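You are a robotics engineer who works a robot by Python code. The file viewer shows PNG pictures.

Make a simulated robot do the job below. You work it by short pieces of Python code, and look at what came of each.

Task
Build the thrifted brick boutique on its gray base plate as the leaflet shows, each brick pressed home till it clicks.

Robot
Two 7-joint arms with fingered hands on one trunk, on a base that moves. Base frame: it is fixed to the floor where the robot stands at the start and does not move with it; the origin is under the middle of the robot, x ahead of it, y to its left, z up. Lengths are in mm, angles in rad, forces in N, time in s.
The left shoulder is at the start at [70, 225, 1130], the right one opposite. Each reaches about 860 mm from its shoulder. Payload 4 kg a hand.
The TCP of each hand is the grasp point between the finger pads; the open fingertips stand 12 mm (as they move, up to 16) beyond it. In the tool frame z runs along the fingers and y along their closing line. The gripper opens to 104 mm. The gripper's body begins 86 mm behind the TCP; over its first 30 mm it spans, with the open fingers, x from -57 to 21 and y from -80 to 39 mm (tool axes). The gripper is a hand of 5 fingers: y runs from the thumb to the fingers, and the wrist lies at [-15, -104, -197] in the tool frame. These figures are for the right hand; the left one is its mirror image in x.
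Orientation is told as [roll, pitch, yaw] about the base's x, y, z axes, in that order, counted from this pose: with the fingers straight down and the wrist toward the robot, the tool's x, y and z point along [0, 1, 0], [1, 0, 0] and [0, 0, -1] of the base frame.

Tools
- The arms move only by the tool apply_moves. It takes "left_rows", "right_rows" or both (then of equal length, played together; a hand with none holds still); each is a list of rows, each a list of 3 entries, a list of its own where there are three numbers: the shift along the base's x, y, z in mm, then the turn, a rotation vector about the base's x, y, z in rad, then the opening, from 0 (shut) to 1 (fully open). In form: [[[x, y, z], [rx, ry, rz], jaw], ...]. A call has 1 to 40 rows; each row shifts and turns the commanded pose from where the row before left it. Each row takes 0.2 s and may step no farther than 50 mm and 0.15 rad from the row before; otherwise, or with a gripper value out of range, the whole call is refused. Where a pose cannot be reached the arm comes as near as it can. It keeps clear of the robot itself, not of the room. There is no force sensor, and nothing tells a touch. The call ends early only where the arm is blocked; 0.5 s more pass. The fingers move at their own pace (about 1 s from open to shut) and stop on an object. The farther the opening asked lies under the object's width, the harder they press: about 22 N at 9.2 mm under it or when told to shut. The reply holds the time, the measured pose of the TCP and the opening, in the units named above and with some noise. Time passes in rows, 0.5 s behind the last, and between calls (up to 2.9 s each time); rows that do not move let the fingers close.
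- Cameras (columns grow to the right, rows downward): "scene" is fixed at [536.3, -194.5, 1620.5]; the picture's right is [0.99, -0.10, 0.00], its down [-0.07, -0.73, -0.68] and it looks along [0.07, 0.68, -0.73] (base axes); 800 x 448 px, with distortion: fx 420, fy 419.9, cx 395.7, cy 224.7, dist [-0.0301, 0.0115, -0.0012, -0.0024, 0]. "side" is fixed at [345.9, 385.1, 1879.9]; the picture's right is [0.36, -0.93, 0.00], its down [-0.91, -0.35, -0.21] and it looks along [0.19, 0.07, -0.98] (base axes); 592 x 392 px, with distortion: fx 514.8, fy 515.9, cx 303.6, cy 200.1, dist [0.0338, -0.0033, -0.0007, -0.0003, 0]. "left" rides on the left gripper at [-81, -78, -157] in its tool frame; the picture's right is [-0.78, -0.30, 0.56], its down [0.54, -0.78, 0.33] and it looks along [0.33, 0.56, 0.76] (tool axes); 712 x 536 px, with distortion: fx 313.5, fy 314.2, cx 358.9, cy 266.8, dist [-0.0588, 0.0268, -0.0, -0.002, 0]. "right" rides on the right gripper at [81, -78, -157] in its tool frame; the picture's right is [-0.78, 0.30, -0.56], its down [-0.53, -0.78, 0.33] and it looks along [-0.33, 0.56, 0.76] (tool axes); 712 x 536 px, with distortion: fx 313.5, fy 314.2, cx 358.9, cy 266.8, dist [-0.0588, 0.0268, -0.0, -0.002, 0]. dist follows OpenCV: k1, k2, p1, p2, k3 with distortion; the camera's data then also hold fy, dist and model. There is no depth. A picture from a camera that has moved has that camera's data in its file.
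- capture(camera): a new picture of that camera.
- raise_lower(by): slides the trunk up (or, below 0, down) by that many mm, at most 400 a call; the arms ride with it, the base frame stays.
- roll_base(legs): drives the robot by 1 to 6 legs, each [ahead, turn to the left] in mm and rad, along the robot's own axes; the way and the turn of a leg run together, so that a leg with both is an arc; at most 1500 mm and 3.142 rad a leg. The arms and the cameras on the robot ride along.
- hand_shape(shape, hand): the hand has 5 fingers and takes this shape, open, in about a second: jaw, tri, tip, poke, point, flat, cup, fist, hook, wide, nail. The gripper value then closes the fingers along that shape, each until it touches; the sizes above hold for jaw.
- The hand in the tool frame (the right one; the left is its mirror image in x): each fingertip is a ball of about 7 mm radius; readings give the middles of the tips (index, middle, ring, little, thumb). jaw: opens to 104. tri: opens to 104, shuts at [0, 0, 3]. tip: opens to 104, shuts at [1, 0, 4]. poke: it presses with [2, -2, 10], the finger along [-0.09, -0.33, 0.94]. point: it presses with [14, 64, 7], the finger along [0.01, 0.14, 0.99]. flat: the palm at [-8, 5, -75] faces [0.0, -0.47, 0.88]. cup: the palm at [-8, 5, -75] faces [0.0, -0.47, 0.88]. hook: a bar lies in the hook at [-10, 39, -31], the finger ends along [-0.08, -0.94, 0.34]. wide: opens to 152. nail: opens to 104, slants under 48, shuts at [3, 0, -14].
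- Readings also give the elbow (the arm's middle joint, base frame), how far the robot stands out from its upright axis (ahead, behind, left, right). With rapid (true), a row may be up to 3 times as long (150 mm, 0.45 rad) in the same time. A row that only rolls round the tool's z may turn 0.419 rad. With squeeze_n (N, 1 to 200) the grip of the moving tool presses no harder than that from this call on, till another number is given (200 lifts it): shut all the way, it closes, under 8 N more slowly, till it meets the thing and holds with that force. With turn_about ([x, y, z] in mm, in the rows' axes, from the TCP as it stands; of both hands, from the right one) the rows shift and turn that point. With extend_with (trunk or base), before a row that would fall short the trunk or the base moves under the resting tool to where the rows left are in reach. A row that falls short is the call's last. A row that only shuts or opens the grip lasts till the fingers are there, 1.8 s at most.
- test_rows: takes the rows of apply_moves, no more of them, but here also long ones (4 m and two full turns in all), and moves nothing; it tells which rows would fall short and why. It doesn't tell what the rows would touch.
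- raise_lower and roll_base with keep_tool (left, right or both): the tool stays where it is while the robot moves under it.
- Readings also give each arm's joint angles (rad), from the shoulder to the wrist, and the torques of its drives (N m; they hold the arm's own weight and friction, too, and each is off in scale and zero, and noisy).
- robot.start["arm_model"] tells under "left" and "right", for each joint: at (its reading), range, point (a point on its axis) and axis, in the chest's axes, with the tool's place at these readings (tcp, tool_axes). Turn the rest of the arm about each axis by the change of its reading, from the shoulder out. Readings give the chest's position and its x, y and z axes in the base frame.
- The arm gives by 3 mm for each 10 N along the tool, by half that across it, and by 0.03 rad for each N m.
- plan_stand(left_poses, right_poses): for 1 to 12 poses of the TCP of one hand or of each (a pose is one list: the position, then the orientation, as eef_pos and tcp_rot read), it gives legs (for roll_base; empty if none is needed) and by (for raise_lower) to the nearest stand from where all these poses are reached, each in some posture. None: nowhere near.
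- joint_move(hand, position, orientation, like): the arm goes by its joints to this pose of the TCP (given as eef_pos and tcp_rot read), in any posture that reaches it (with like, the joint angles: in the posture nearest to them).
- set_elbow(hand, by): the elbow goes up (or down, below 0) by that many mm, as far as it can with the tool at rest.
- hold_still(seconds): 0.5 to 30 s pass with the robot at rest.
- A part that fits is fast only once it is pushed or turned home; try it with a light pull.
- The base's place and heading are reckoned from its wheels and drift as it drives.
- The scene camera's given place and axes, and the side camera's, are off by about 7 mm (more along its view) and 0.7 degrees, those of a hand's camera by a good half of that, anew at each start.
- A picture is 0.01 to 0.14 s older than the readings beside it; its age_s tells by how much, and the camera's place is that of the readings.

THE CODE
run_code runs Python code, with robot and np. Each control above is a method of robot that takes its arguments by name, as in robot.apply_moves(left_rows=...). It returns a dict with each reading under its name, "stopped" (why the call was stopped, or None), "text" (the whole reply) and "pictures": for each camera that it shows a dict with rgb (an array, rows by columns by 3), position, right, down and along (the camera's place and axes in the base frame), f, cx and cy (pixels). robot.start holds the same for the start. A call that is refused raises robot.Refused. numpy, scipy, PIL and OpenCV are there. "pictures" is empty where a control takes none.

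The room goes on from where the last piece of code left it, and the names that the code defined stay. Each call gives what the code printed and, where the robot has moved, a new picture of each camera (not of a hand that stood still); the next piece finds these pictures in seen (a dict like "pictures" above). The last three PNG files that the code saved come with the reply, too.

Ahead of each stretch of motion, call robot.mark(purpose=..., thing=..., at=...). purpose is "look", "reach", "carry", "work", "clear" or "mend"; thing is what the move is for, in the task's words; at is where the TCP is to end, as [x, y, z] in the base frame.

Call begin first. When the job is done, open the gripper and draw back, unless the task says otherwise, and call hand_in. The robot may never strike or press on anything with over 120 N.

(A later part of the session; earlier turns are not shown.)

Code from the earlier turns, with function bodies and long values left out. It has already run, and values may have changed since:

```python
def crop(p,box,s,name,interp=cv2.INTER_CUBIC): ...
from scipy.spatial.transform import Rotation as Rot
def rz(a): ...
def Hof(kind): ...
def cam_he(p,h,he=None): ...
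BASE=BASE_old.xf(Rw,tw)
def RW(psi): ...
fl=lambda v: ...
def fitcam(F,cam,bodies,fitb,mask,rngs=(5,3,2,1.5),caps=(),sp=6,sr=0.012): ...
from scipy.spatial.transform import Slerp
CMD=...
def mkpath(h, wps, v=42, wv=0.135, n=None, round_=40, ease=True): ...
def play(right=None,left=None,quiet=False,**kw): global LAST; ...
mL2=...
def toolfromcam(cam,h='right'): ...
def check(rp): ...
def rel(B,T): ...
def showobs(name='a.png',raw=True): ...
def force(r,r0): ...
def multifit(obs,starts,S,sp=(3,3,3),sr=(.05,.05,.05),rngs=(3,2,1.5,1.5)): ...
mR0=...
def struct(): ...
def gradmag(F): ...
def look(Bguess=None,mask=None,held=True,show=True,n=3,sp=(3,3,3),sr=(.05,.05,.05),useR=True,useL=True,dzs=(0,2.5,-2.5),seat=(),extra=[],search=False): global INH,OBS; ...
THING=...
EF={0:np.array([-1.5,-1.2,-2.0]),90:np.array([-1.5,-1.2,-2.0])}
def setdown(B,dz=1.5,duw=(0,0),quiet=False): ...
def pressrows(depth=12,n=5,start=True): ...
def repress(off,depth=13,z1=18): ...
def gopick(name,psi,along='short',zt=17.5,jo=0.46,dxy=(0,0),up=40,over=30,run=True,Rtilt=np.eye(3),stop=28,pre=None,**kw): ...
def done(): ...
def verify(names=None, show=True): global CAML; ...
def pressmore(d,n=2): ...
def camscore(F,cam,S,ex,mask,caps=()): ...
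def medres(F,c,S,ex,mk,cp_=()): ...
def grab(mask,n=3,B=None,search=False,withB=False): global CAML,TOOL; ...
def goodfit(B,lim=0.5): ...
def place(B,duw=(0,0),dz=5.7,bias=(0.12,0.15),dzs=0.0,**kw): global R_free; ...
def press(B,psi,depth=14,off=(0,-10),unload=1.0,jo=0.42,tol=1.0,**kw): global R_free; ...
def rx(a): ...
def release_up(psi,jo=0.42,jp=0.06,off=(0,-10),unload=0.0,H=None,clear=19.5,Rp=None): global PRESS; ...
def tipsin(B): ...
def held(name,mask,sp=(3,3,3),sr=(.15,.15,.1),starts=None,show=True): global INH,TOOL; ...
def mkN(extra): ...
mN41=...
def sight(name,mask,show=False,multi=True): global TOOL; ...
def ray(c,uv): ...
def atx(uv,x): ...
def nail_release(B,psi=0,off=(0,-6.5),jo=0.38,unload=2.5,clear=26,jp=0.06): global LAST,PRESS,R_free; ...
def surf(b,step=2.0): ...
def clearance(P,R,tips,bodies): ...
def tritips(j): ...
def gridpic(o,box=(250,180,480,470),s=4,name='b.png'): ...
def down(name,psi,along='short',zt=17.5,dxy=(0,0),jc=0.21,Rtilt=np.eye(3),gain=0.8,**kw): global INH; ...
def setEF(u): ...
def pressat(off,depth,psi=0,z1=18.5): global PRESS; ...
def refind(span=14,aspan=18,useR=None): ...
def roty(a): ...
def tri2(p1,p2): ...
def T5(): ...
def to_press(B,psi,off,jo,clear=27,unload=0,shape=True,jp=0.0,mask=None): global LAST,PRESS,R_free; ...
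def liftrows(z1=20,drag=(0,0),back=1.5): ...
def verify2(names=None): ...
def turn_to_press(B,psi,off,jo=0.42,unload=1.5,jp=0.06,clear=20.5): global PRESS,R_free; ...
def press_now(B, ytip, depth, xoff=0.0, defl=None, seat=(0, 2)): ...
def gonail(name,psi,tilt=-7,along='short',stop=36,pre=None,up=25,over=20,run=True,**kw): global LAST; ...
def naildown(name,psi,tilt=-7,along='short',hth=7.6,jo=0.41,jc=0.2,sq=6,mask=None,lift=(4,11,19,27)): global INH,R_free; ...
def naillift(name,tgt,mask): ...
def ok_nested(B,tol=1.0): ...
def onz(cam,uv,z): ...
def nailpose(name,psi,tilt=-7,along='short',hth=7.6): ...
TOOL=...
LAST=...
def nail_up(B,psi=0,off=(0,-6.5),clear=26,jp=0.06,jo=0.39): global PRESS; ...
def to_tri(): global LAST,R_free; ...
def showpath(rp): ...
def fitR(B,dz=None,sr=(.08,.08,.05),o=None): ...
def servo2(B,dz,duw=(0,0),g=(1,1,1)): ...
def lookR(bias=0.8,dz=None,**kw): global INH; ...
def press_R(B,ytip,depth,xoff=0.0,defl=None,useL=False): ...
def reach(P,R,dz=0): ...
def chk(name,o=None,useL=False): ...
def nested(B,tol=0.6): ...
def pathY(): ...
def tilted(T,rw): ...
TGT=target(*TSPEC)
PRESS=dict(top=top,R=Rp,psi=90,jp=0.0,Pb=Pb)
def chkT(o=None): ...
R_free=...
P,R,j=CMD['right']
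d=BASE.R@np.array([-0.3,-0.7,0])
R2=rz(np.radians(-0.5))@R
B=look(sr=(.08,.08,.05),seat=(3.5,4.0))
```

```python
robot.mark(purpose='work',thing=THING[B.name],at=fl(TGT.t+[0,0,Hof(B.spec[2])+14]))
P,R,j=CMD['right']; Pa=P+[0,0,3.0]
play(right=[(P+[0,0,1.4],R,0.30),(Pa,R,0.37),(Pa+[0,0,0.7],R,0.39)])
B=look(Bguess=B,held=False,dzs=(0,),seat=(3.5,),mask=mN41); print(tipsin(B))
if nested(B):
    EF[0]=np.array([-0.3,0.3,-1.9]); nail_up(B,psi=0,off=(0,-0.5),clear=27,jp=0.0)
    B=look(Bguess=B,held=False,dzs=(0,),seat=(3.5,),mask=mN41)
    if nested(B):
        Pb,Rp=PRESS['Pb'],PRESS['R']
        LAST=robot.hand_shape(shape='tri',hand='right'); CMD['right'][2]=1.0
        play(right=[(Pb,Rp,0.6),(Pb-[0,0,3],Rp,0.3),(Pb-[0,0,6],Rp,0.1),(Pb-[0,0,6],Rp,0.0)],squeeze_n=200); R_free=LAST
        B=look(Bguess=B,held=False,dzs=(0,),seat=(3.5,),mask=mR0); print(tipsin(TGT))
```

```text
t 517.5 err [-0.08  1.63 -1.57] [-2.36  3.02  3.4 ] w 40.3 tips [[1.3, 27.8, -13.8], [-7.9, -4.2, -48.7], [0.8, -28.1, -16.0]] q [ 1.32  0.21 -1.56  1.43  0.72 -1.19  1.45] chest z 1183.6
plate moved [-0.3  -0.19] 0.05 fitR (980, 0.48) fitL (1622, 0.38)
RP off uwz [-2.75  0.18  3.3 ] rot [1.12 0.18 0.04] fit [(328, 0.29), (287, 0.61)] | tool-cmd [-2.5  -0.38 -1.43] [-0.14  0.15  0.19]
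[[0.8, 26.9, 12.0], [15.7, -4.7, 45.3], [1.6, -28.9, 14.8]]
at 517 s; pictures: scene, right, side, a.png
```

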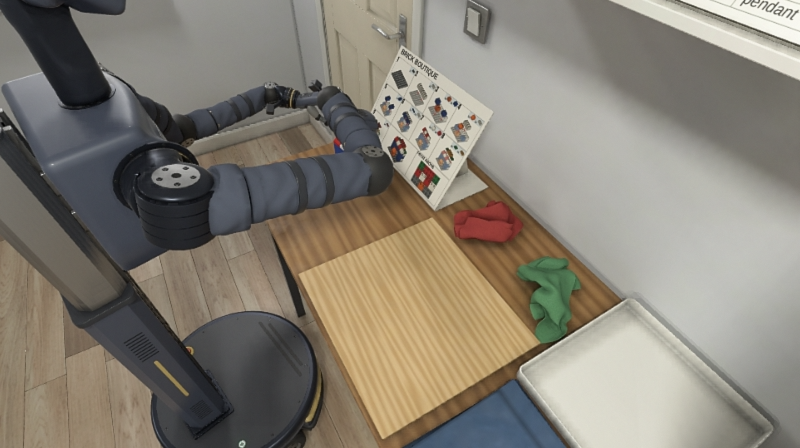

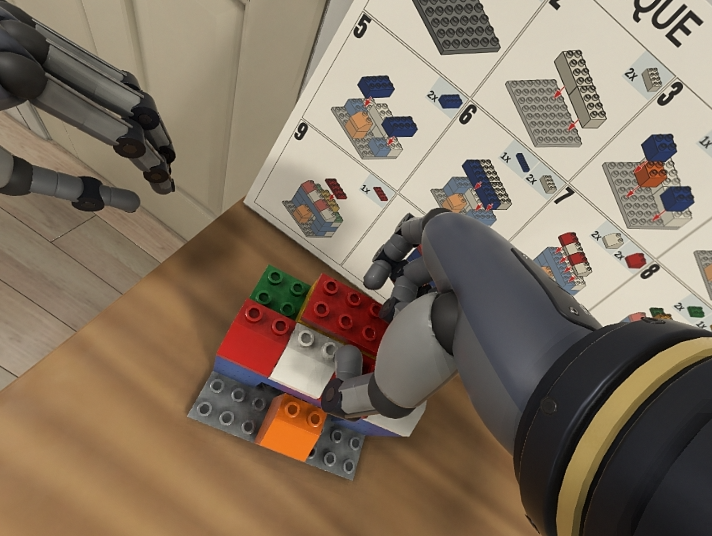

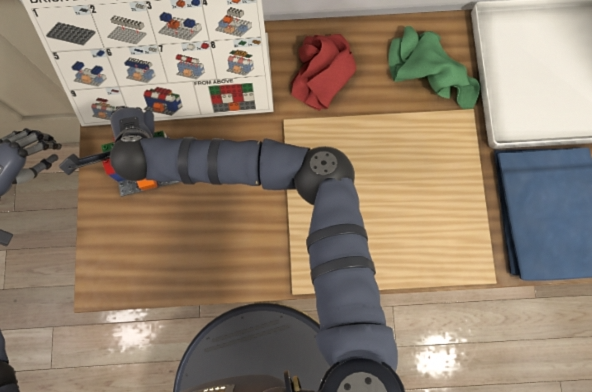

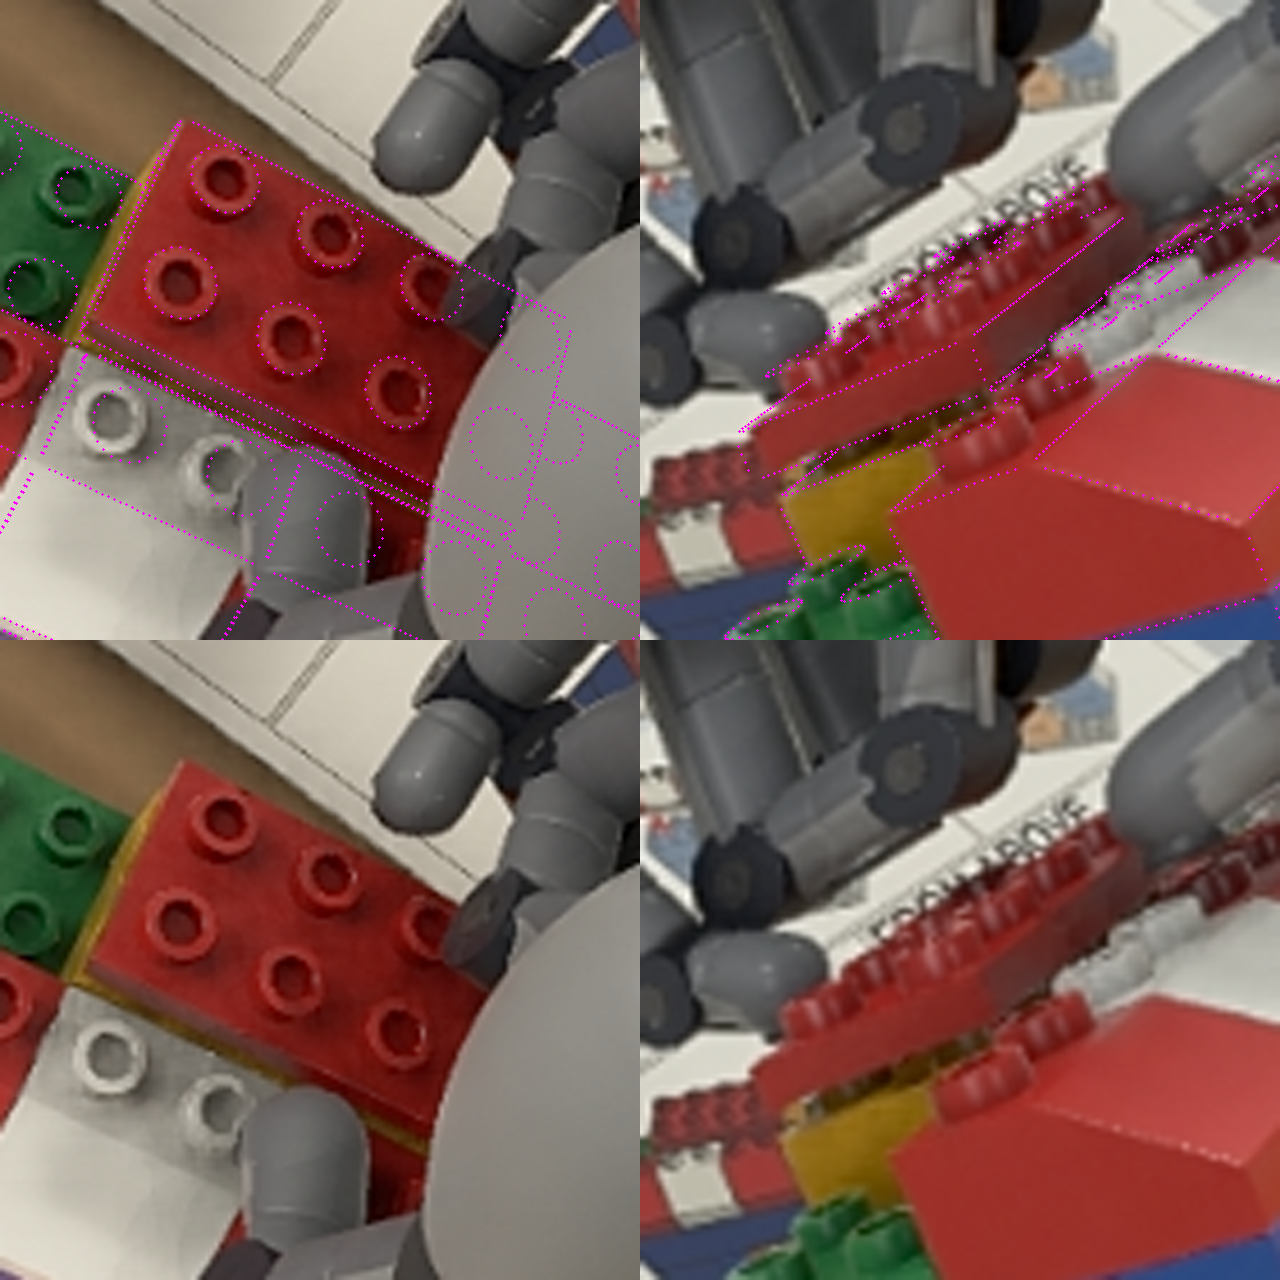

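```python
def relook(mask,seat=(3.3,),show=True):
    global TOOL,OBS
    o=OBS; S=struct(); cr0=cam_he(o['pr'],'right'); B0=TGT.moved(np.array([0,0,seat[0]]),[0,0,0]); res=[]
    for du in (-2,-0.5,1,2.5):
        for dw in (-2,-0.5,1):
            c=fitcam(o['Fr'],cr0.moved(BASE.R@np.array([du,dw,-0.8]),np.zeros(3)),S+[B0],S,mask,(2,1.5,1.5),sp=2,sr=0.005)
            res.append((camscore(o['Fr'],c,S,[B0],mask),medres(o['Fr'],c,S,[B0],mask),c))
    res.sort(key=lambda r:-r[0]); print([(round(r[0]),r[1]) for r in res[:4]]); o['cr']=res[0][2]; TOOL=toolfromcam(o['cr'])
    B=multifit([(o['Fr'],o['cr'],mask,()),(o['Fl'],o['cl'],mL2,o['caps'])],[TGT.moved(np.array([0,0,z]),[0,0,0]) for z in seat],S)
    o['B']=B; print(rel(B,TGT),B.q,'tool-cmd',BASE.R.T@(TOOL[0]-CMD['right'][0]))
    if show: showobs()
    return B
B=relook(mN41,(3.3,3.9))
```

```text
[(774, (1433, 0.3)), (772, (1432, 0.3)), (381, (980, 0.49)), (377, (985, 0.5))]
(array([-0.22,  0.13,  3.12]), array([0.57, 0.2 , 0.11])) [(327, 0.3), (297, 0.54)] tool-cmd [ 0.15 -0.2  -1.93]
at 517 s; pictures: a.png
```

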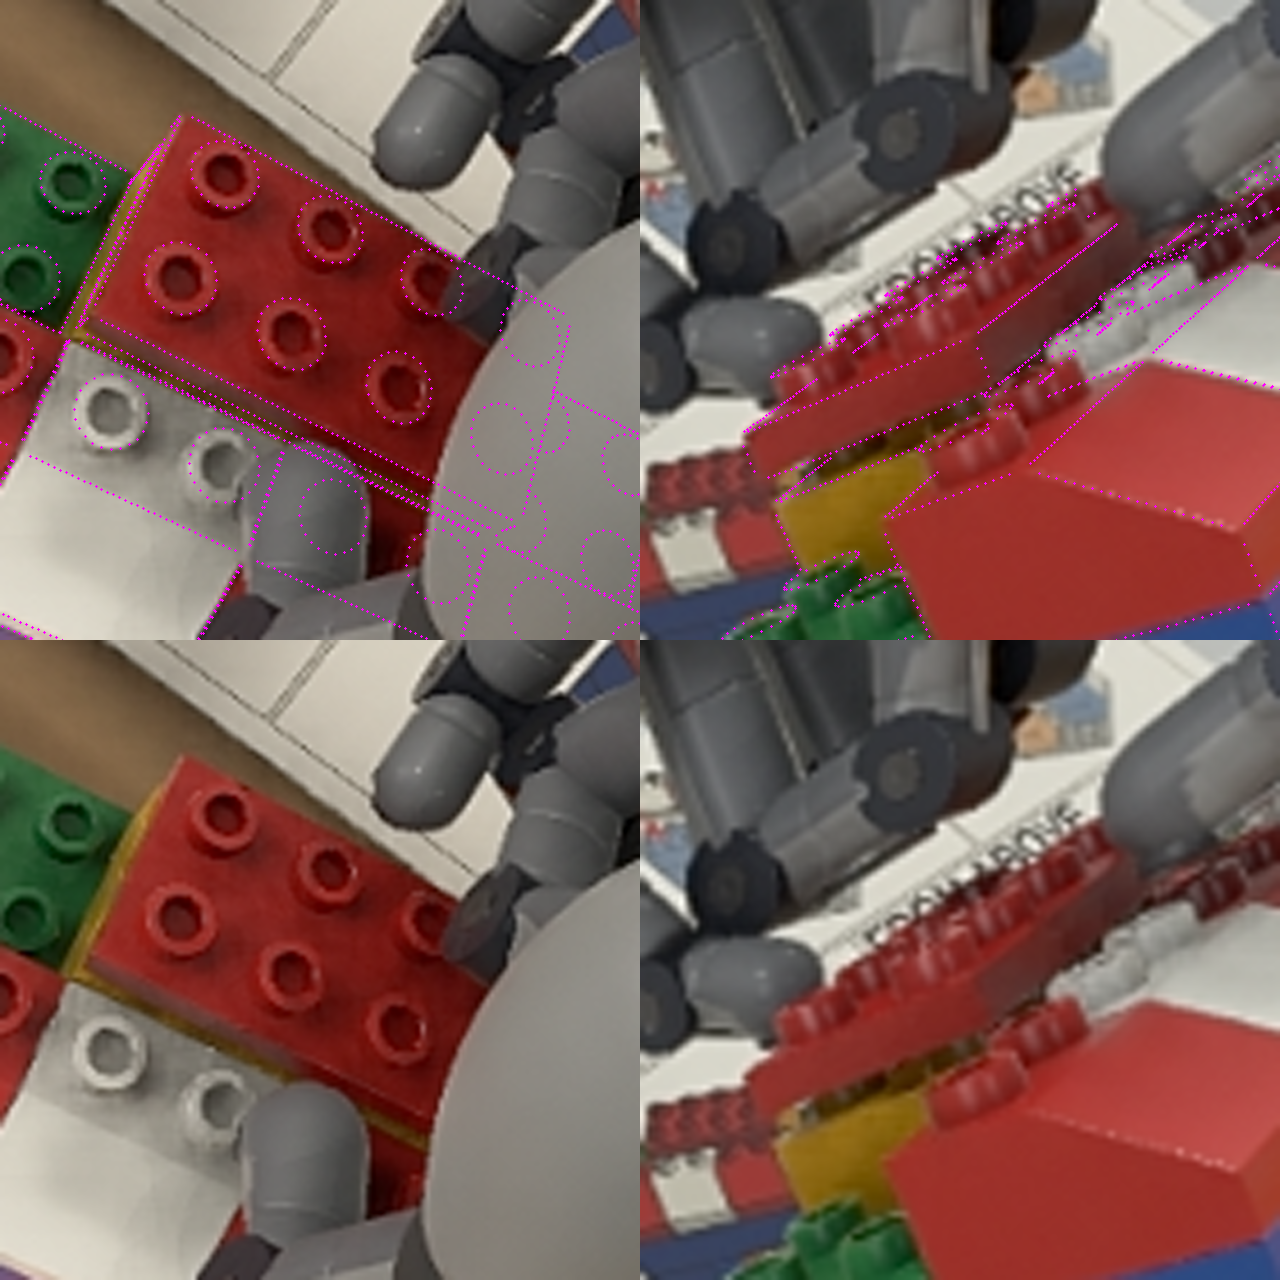

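```python
EF[0]=np.array([0.0,0.0,-1.9]); nail_up(B,psi=0,off=(0,-0.5),clear=27,jp=0.0)
B=look(Bguess=B,held=False,dzs=(0,),seat=(3.5,),mask=mN41,show=False)
if not nested(B): B=relook(mN41,(3.3,3.9))
if nested(B):
    Pb,Rp=PRESS['Pb'],PRESS['R']
    LAST=robot.hand_shape(shape='tri',hand='right'); CMD['right'][2]=1.0
    play(right=[(Pb,Rp,0.6),(Pb-[0,0,3],Rp,0.3),(Pb-[0,0,6],Rp,0.1),(Pb-[0,0,6],Rp,0.0)],squeeze_n=200); R_free=LAST
    B=look(Bguess=B,held=False,dzs=(0,),seat=(3.5,),mask=mR0); print(tipsin(TGT))
```

```text
t 519.0 err [-2.06  1.88 -0.99] [-1.74  7.41  5.14] w 45.2 tips [[0.5, 30.4, -14.4], [-9.8, -3.5, -46.5], [2.0, -30.4, -15.1]] q [ 1.44  0.12 -1.58  1.38  0.82 -1.35  1.36] chest z 1181.1
plate moved [0.77 0.01] 0.02 fitR (1906, 0.31) fitL (1653, 0.35)
RP off uwz [-0.04  0.12  3.27] rot [ 0.6  -0.19 -0.03] fit [(370, 0.24), (355, 0.42)] | tool-cmd [ 0.07 -0.13 -1.6 ] [-0.16  0.11  0.39]
t 522.6 err [-1.76  1.18 -1.29] [-0.94  8.01  5.13] w 0.1 tips [[8.1, 2.2, 4.3], [-8.4, 2.0, 3.6], [0.3, -4.1, 2.4]] q [ 1.42  0.12 -1.58  1.38  0.81 -1.35  1.37] chest z 1181.1
plate moved [-0.64  0.02] -0.01 fitR (2119, 0.31) fitL (1658, 0.36)
RP off uwz [-0.3  -0.01  3.28] rot [-0.3   0.18  0.14] fit [(234, 0.35), (341, 0.48)] | tool-cmd [ 0.03 -0.39 -2.27] [-0.36  0.02  0.29]
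[[-8.2, 1.2, 27.2], [8.3, 1.1, 27.9], [-0.4, -5.0, 29.2]]
at 523 s; pictures: scene, right, side, a.png
```

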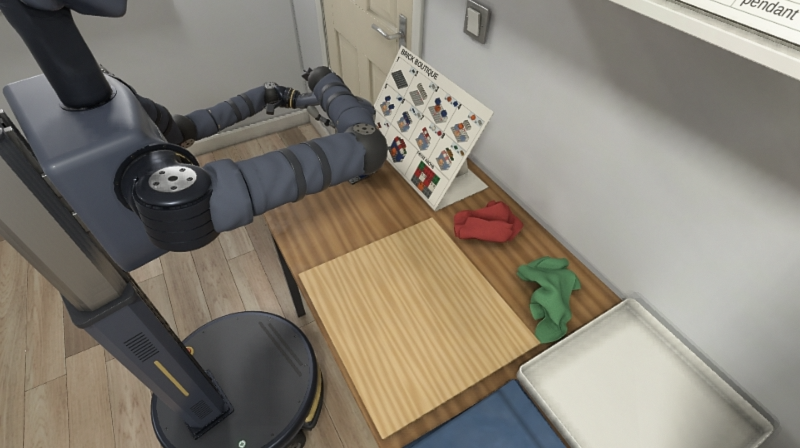

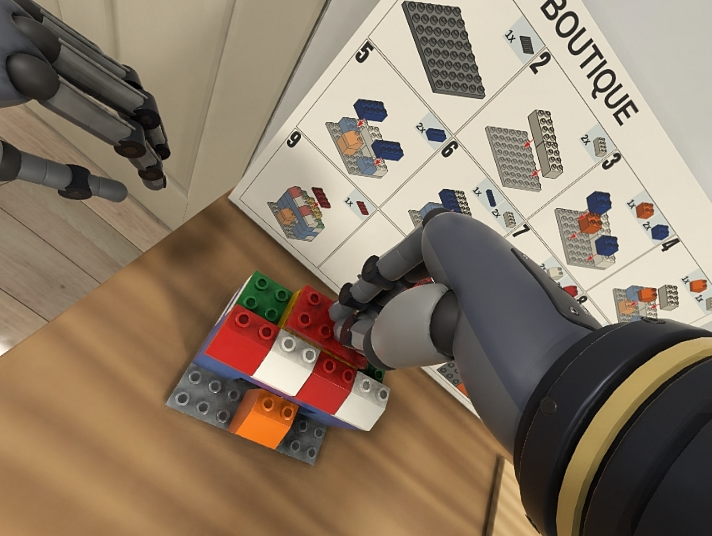

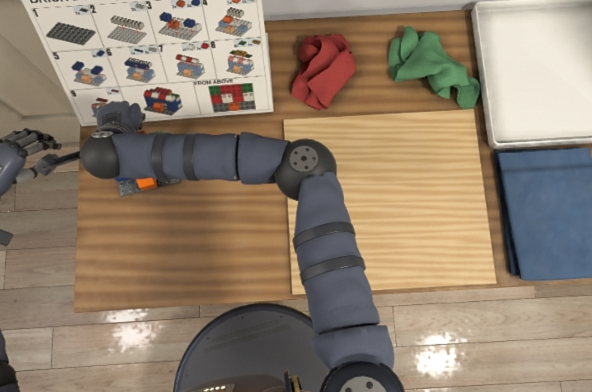

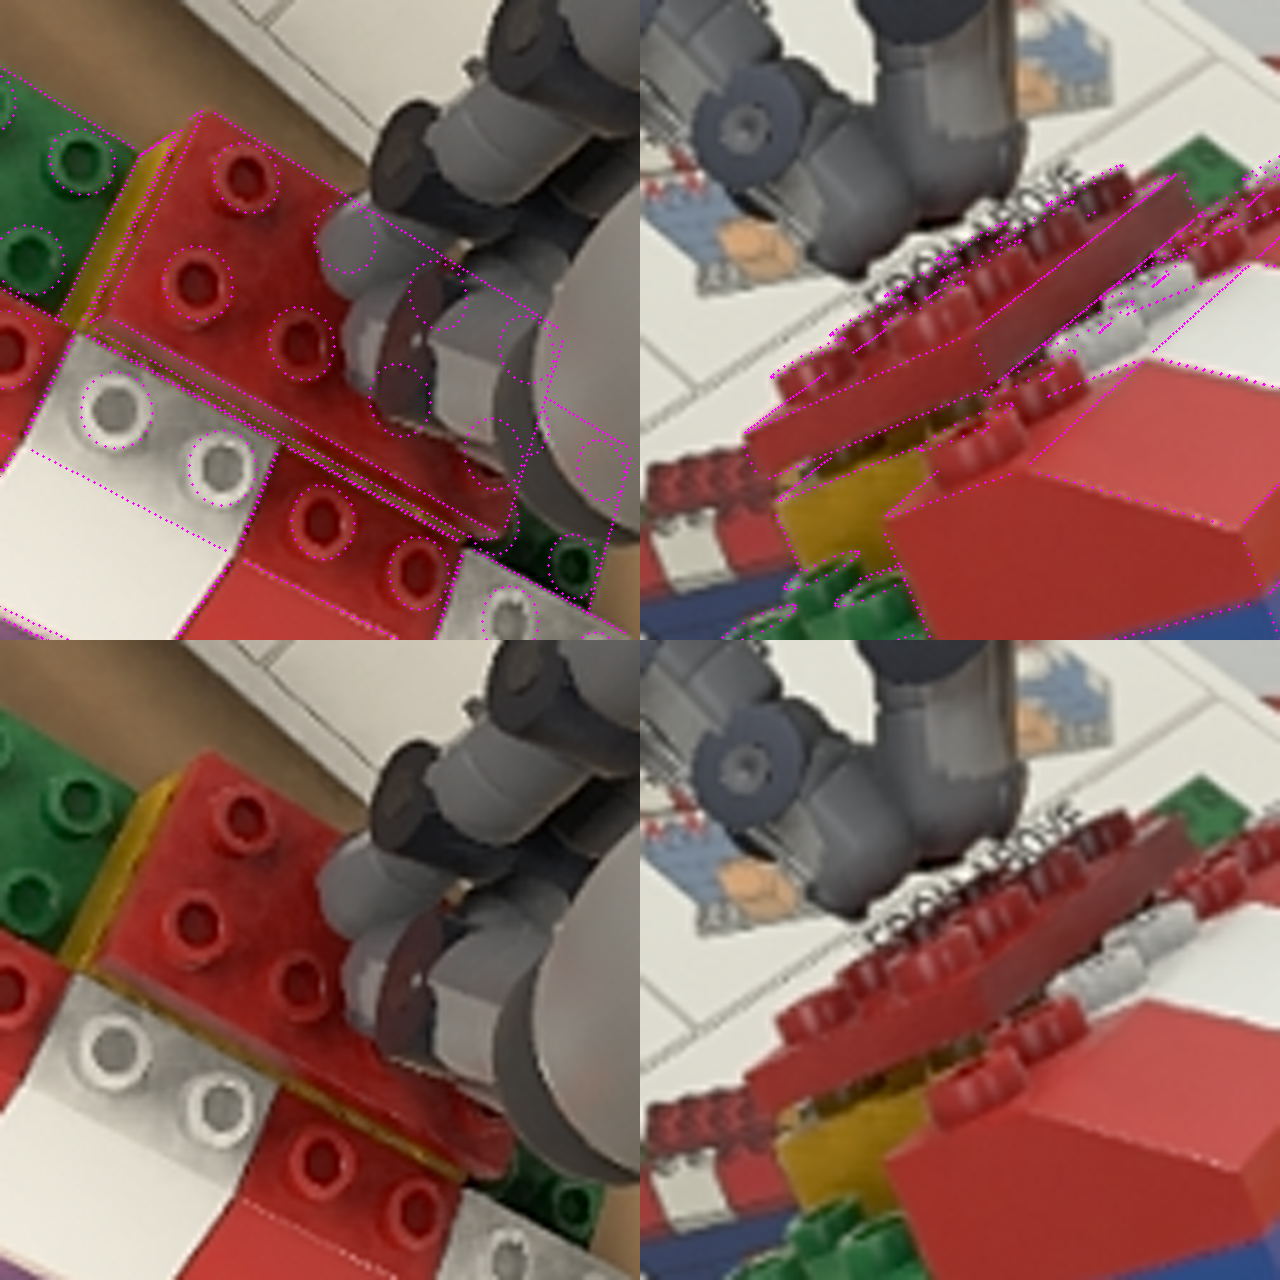

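```python
B=press_R(B,-1.2,22.5,xoff=0.0,defl=(-0.25,0.10),useL=True)
chkT()
```

```text
t 524.3 err [-2.96  5.32 20.64] [29.61  1.98  6.35] w 0.1 tips [[7.4, -3.9, 1.9], [-9.9, -8.9, -2.9], [-0.4, 8.5, -2.7]] q [ 1.39  0.14 -1.59  1.4   0.76 -1.32  1.4 ] chest z 1181.3
force [  6.28  -1.02 -32.62]
plate moved [-0.88  0.53] 0.11 fitR (2076, 0.32) fitL (1663, 0.36)
RP off uwz [ 0.14 -0.17  0.29] rot [ 2.52 -0.23 -0.22] fit [(172, 0.37), (194, 0.36)] | tool-cmd [-8.86  1.98 18.59] [0.93 1.25 0.76]
tool-top [-2.77 -0.09  9.37] [[-9.4, -7.9, 18.5], [8.1, -12.8, 22.8], [-1.6, 4.5, 23.1]]
R 0 dz -0.06 tilt [2.16 0.2 ] [(164, 0.38)]
R 1.0 dz 1.99 tilt [ 5.23 -1.28] [(154, 0.35)]
L 0 dz 0.18 tilt [ 2.38 -0.08] [(185, 0.37)]
L 1.0 dz 1.04 tilt [-0.65  0.66] [(191, 0.57)]
at 524 s; pictures: scene, right, side, a.png
```

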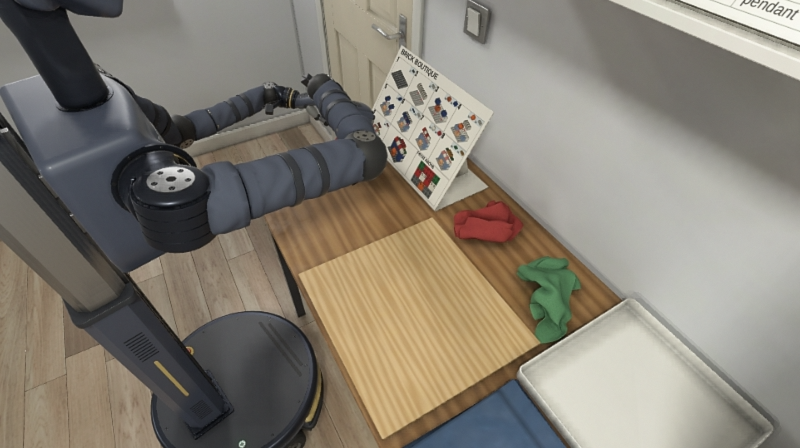

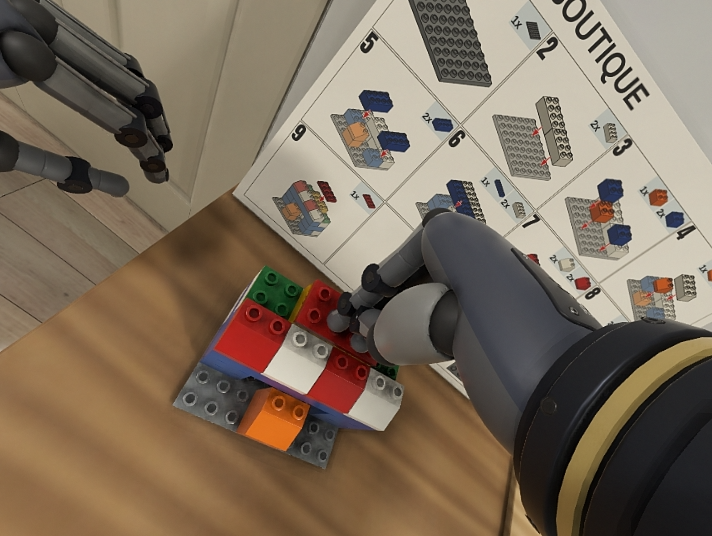

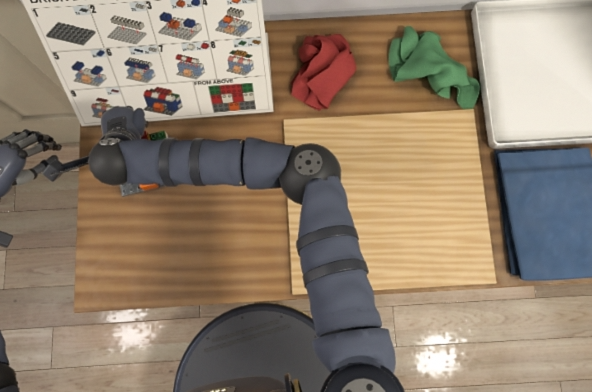

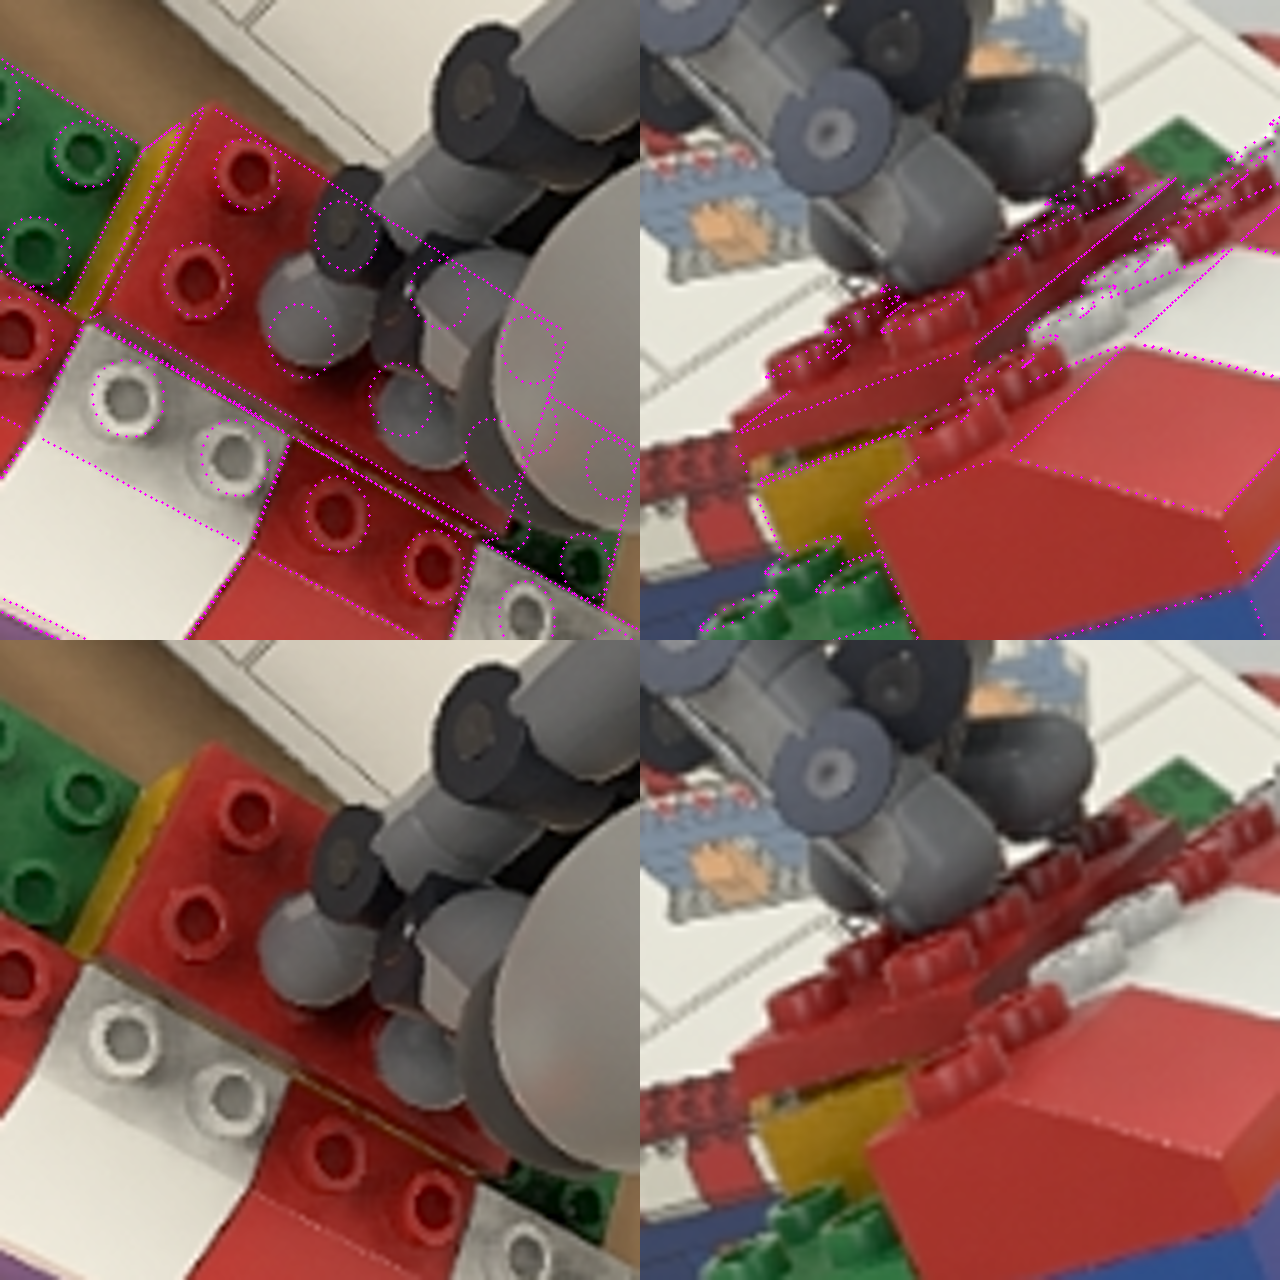

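```python
robot.mark(purpose='work',thing=THING['RP'],at=fl(TGT.t+[0,0,Hof('p')+15]+BASE.R@[0,-4,0]))
z0=PRESS['z']; pre=[(PRESS['at'](z0+4),PRESS['R'],0.0)]; PRESS['z']=z0+4
rp=pre+liftrows(21,back=0.0); Pl,Rp,_=rp[-1]; Pn=Pl+BASE.R@np.array([0,-2.5,0])
rp+=[(Pn,Rp,0.2),(Pn,Rp,0.06)]
play(right=rp); R_free=LAST; PRESS['jp']=0.06
B0=TGT.moved(np.array([0,0,1.5]),BASE.R@np.radians([5,0,0]))
B=look(Bguess=B0,held=False,dzs=(0,),seat=(0,),mask=mR0,sr=(.1,.1,.05),search=True); print(tipsin(TGT))
```

```text
t 526.9 err [-2.7   1.62 -1.16] [2.04 3.98 2.14] w 3.2 tips [[7.8, 2.3, 2.3], [-10.1, -4.8, -3.5], [0.4, 9.2, -4.8]] q [ 1.42  0.12 -1.58  1.4   0.79 -1.36  1.39] chest z 1183.6
plate moved [ 3.01 -1.93] -0.22 fitR (2078, 0.3) fitL (1628, 0.36)
RP off uwz [-0.21  0.   -0.08] rot [ 0.43 -0.13  0.17] fit [(230, 0.37), (303, 0.4)] | tool-cmd [-1.72 -0.81 -2.07] [-0.09  0.09  0.24]
[[-11.9, -2.6, 29.8], [6.0, -9.6, 35.6], [-4.5, 4.4, 36.9]]
at 527 s; pictures: scene, right, side, a.png
```

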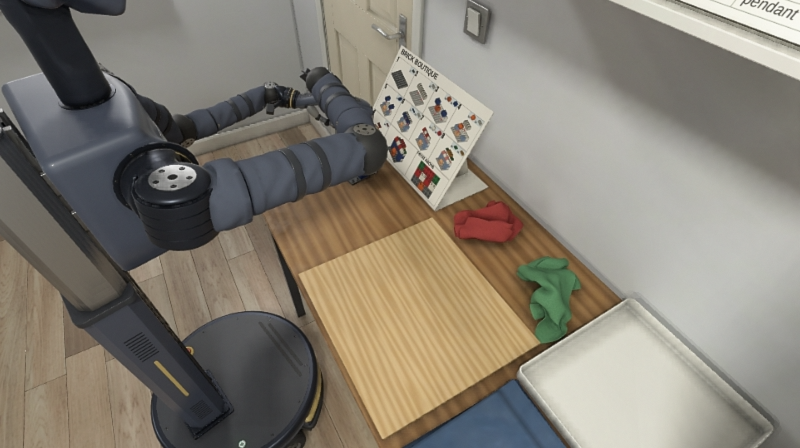

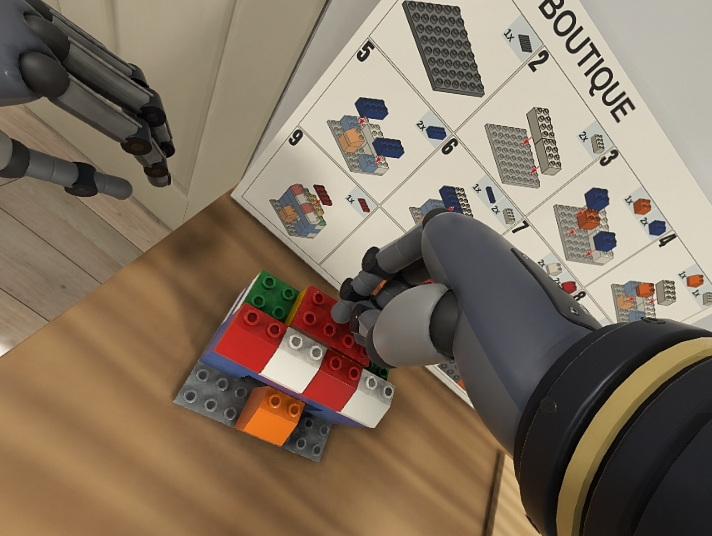

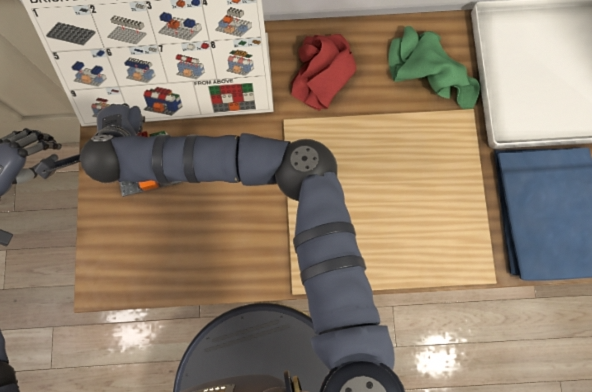

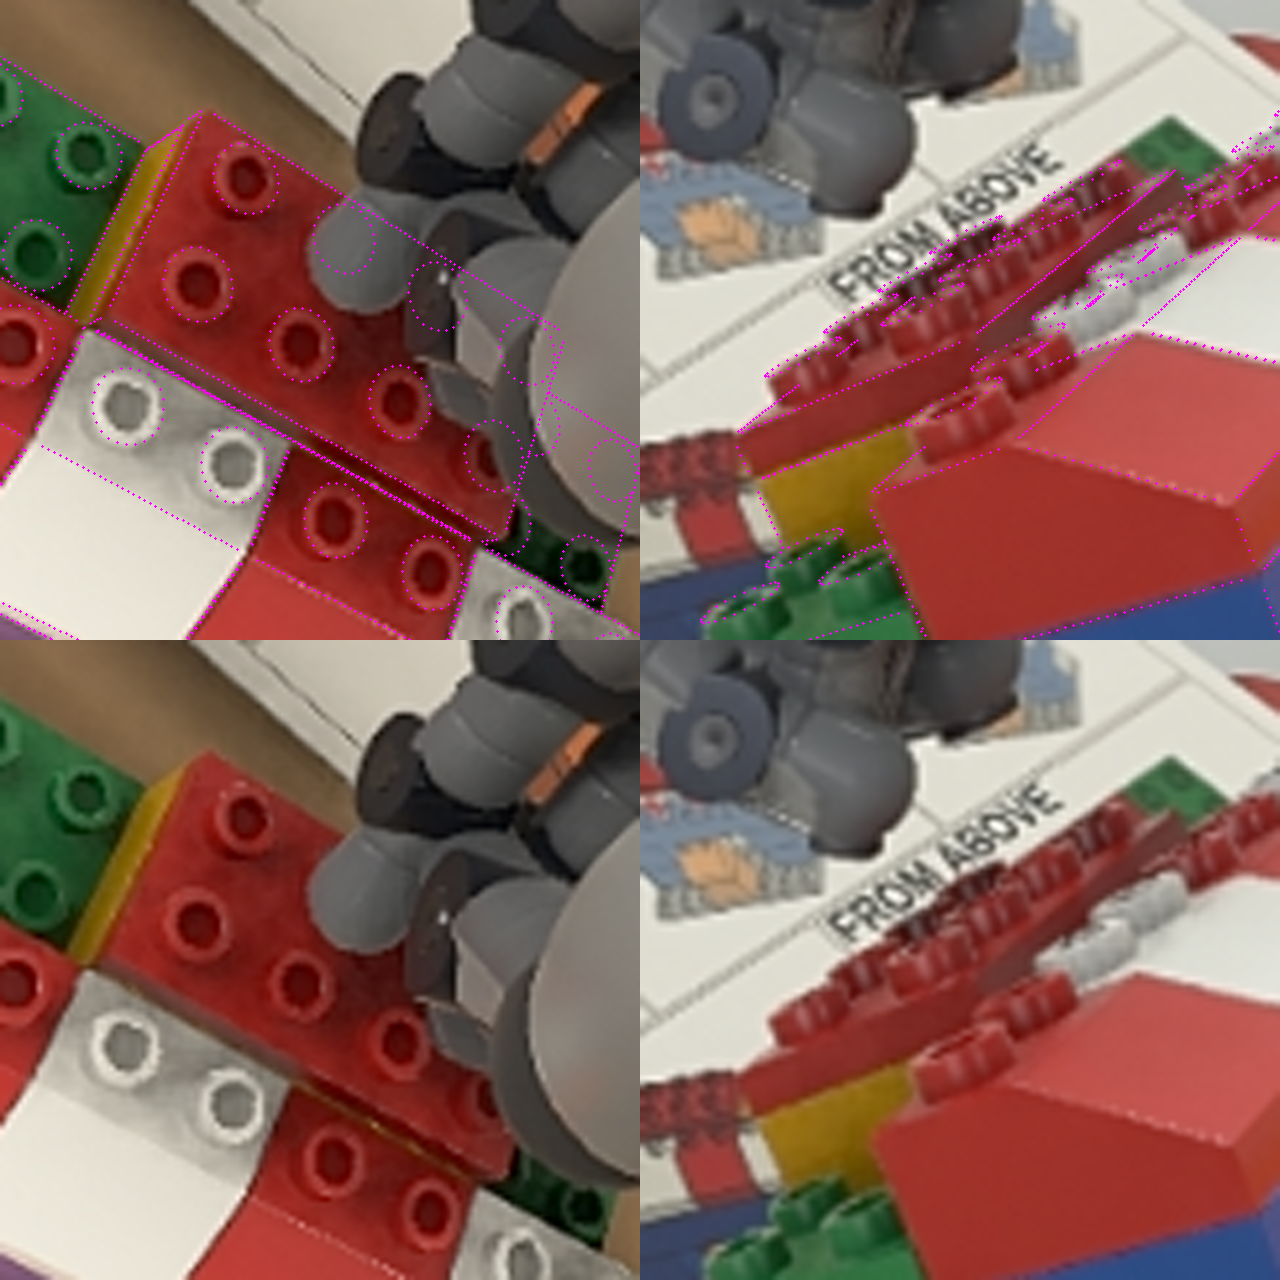

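```python
B=look(Bguess=TGT,held=False,dzs=(0,),mask=mR0,n=8,show=False); chkT()
o=OBS; uv=o['cl'].proj(TGT.t[None])[0].astype(int)
crop(np.clip(255*(o['pl']['f32']/255.)**.7,0,255).astype(np.uint8),(uv[0]-60,uv[1]-35,uv[0]+50,uv[1]+55),10,'b.png')
uv=o['cr'].proj(TGT.t[None])[0].astype(int)
crop(np.clip(255*(o['pr']['f32']/255.)**.7,0,255).astype(np.uint8),(uv[0]-70,uv[1]-55,uv[0]+60,uv[1]+65),8,'c.png')
```

```text
plate moved [-0. -0.] -0.00 fitR (2074, 0.3) fitL (1623, 0.36)
RP off uwz [-0.2   0.01 -0.1 ] rot [ 0.43 -0.13  0.17] fit [(230, 0.36), (302, 0.39)] | tool-cmd [-1.72 -0.81 -2.08] [-0.1   0.09  0.24]
R 0 dz -0.01 tilt [ 0.23 -0.79] [(216, 0.34)]
R 1.0 dz 0.03 tilt [ 0.28 -0.89] [(220, 0.35)]
L 0 dz -0.1 tilt [ 0.52 -0.14] [(287, 0.37)]
L 1.0 dz 0.37 tilt [-2.76  0.18] [(289, 0.45)]
at 527 s; pictures: b.png, c.png
```

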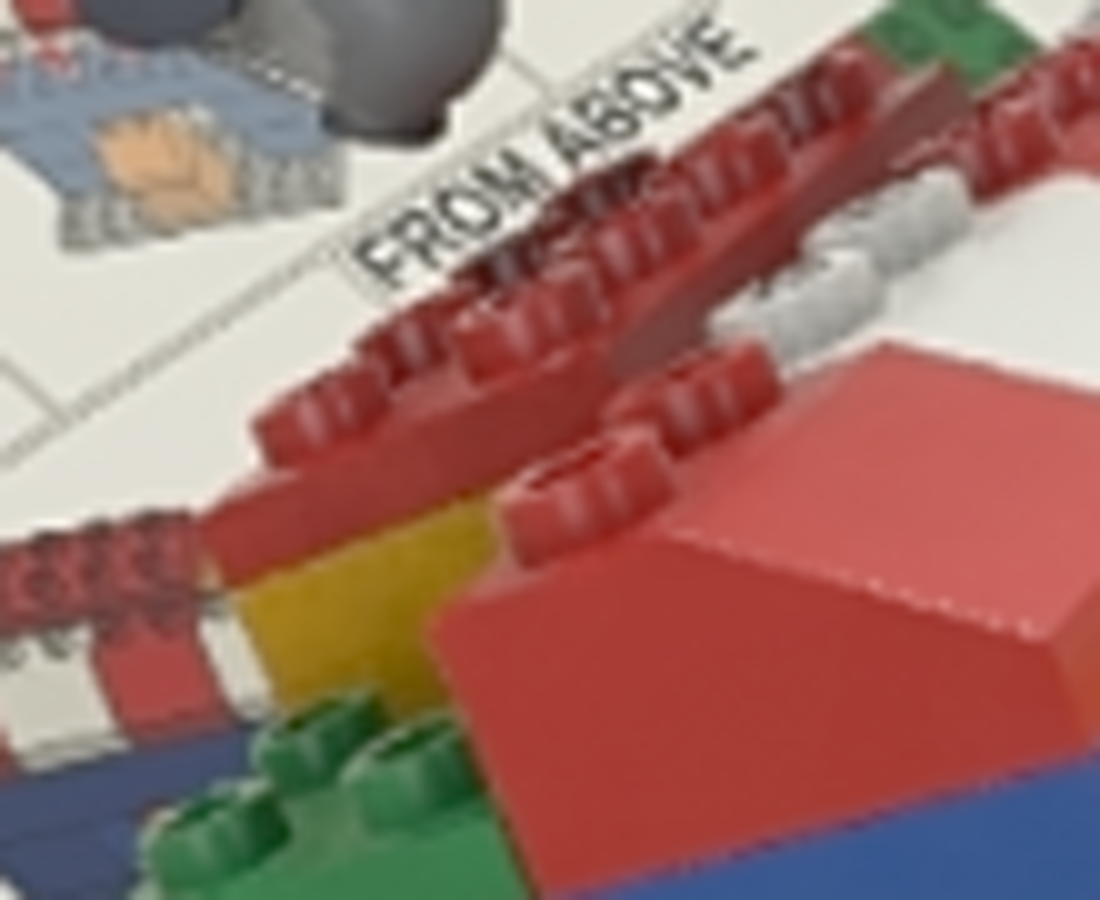

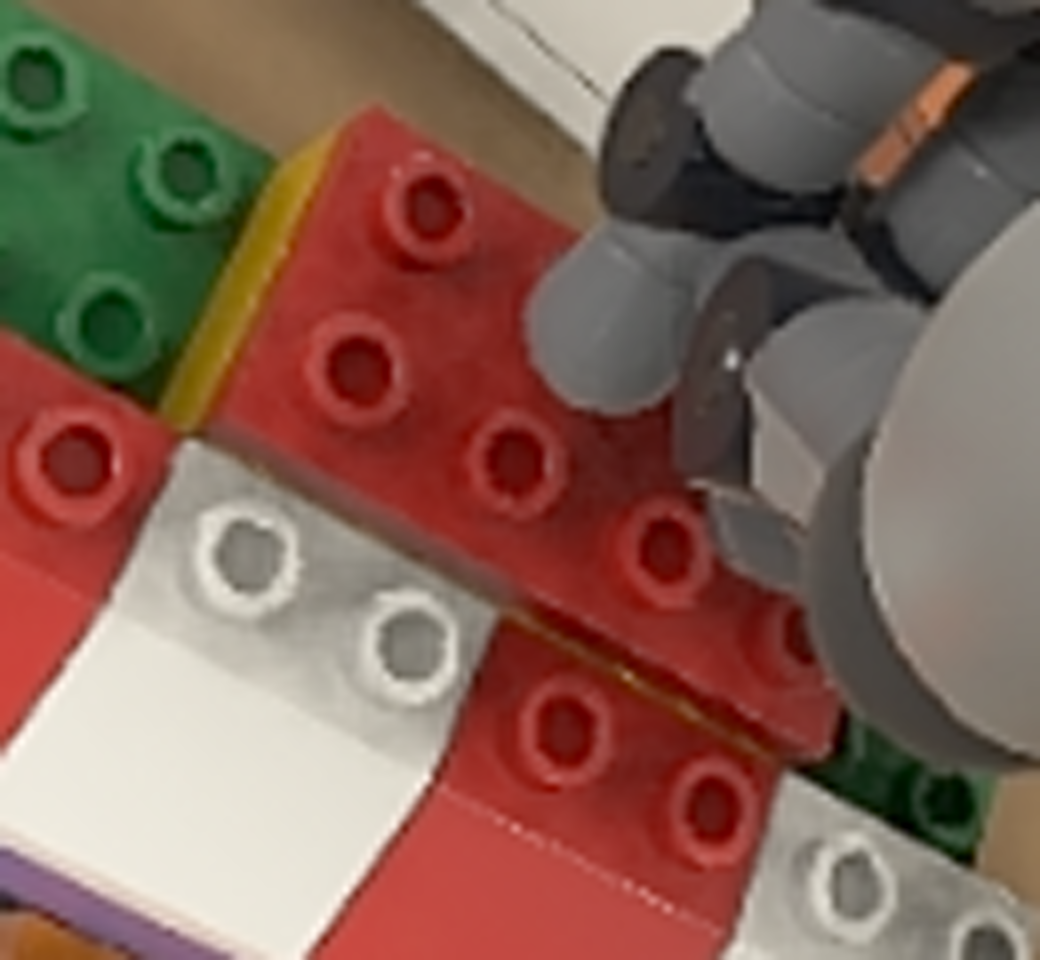

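```python
done()
def TP(u,w,z): return BASE.t+BASE.R@np.array([u,w,z],float)
P0,R0_,j0=CMD['right']; R1=RW(75); sl=Slerp([0,1],Rot.from_matrix([R0_,R1]))
rp=mkpath('right',[(P0+[0,0,22],R0_,0.5),(TP(40,22,150),sl(.25).as_matrix(),1.0),(TP(150,5,130),R1,1.0)],round_=20)
print(len(rp))
if check(rp):
    robot.mark(purpose='clear',thing='brick boutique',at=fl(TP(290,-70,190))); play(right=rp)
    print(LAST['right_fingertips'])
    verify2(['Y','RP'])
```

```text
12
t 529.7 err [-1.54  0.9  -0.49] [-1.46  3.72  7.91] w 102.2 tips [[8.3, 58.8, 3.8], [-9.1, 58.6, 3.8], [-0.8, -58.9, 1.0]] q [ 1.37  0.65 -1.44  1.47  1.75 -1.   -0.59] chest z 1180.2
[[8.3, 58.8, 3.8], [-9.1, 58.6, 3.8], [-24.5, -7.3, -55.5], [-37.1, -7.8, -61.8], [-0.8, -58.9, 1.0]]
moved [ 0.55 -0.08] -0.08 (1861, 0.4) drift [10.73 -6.45] 8.9
verify Y dz -0.4 tilt [0.41 0.74] [(29, 0.24)] plate moved [0. 0.] 0.0
verify RP dz -0.16 tilt [ 0.57 -0.17] [(295, 0.34)] plate moved [0. 0.] 0.0
at 530 s; pictures: scene, right, side, v.png
```

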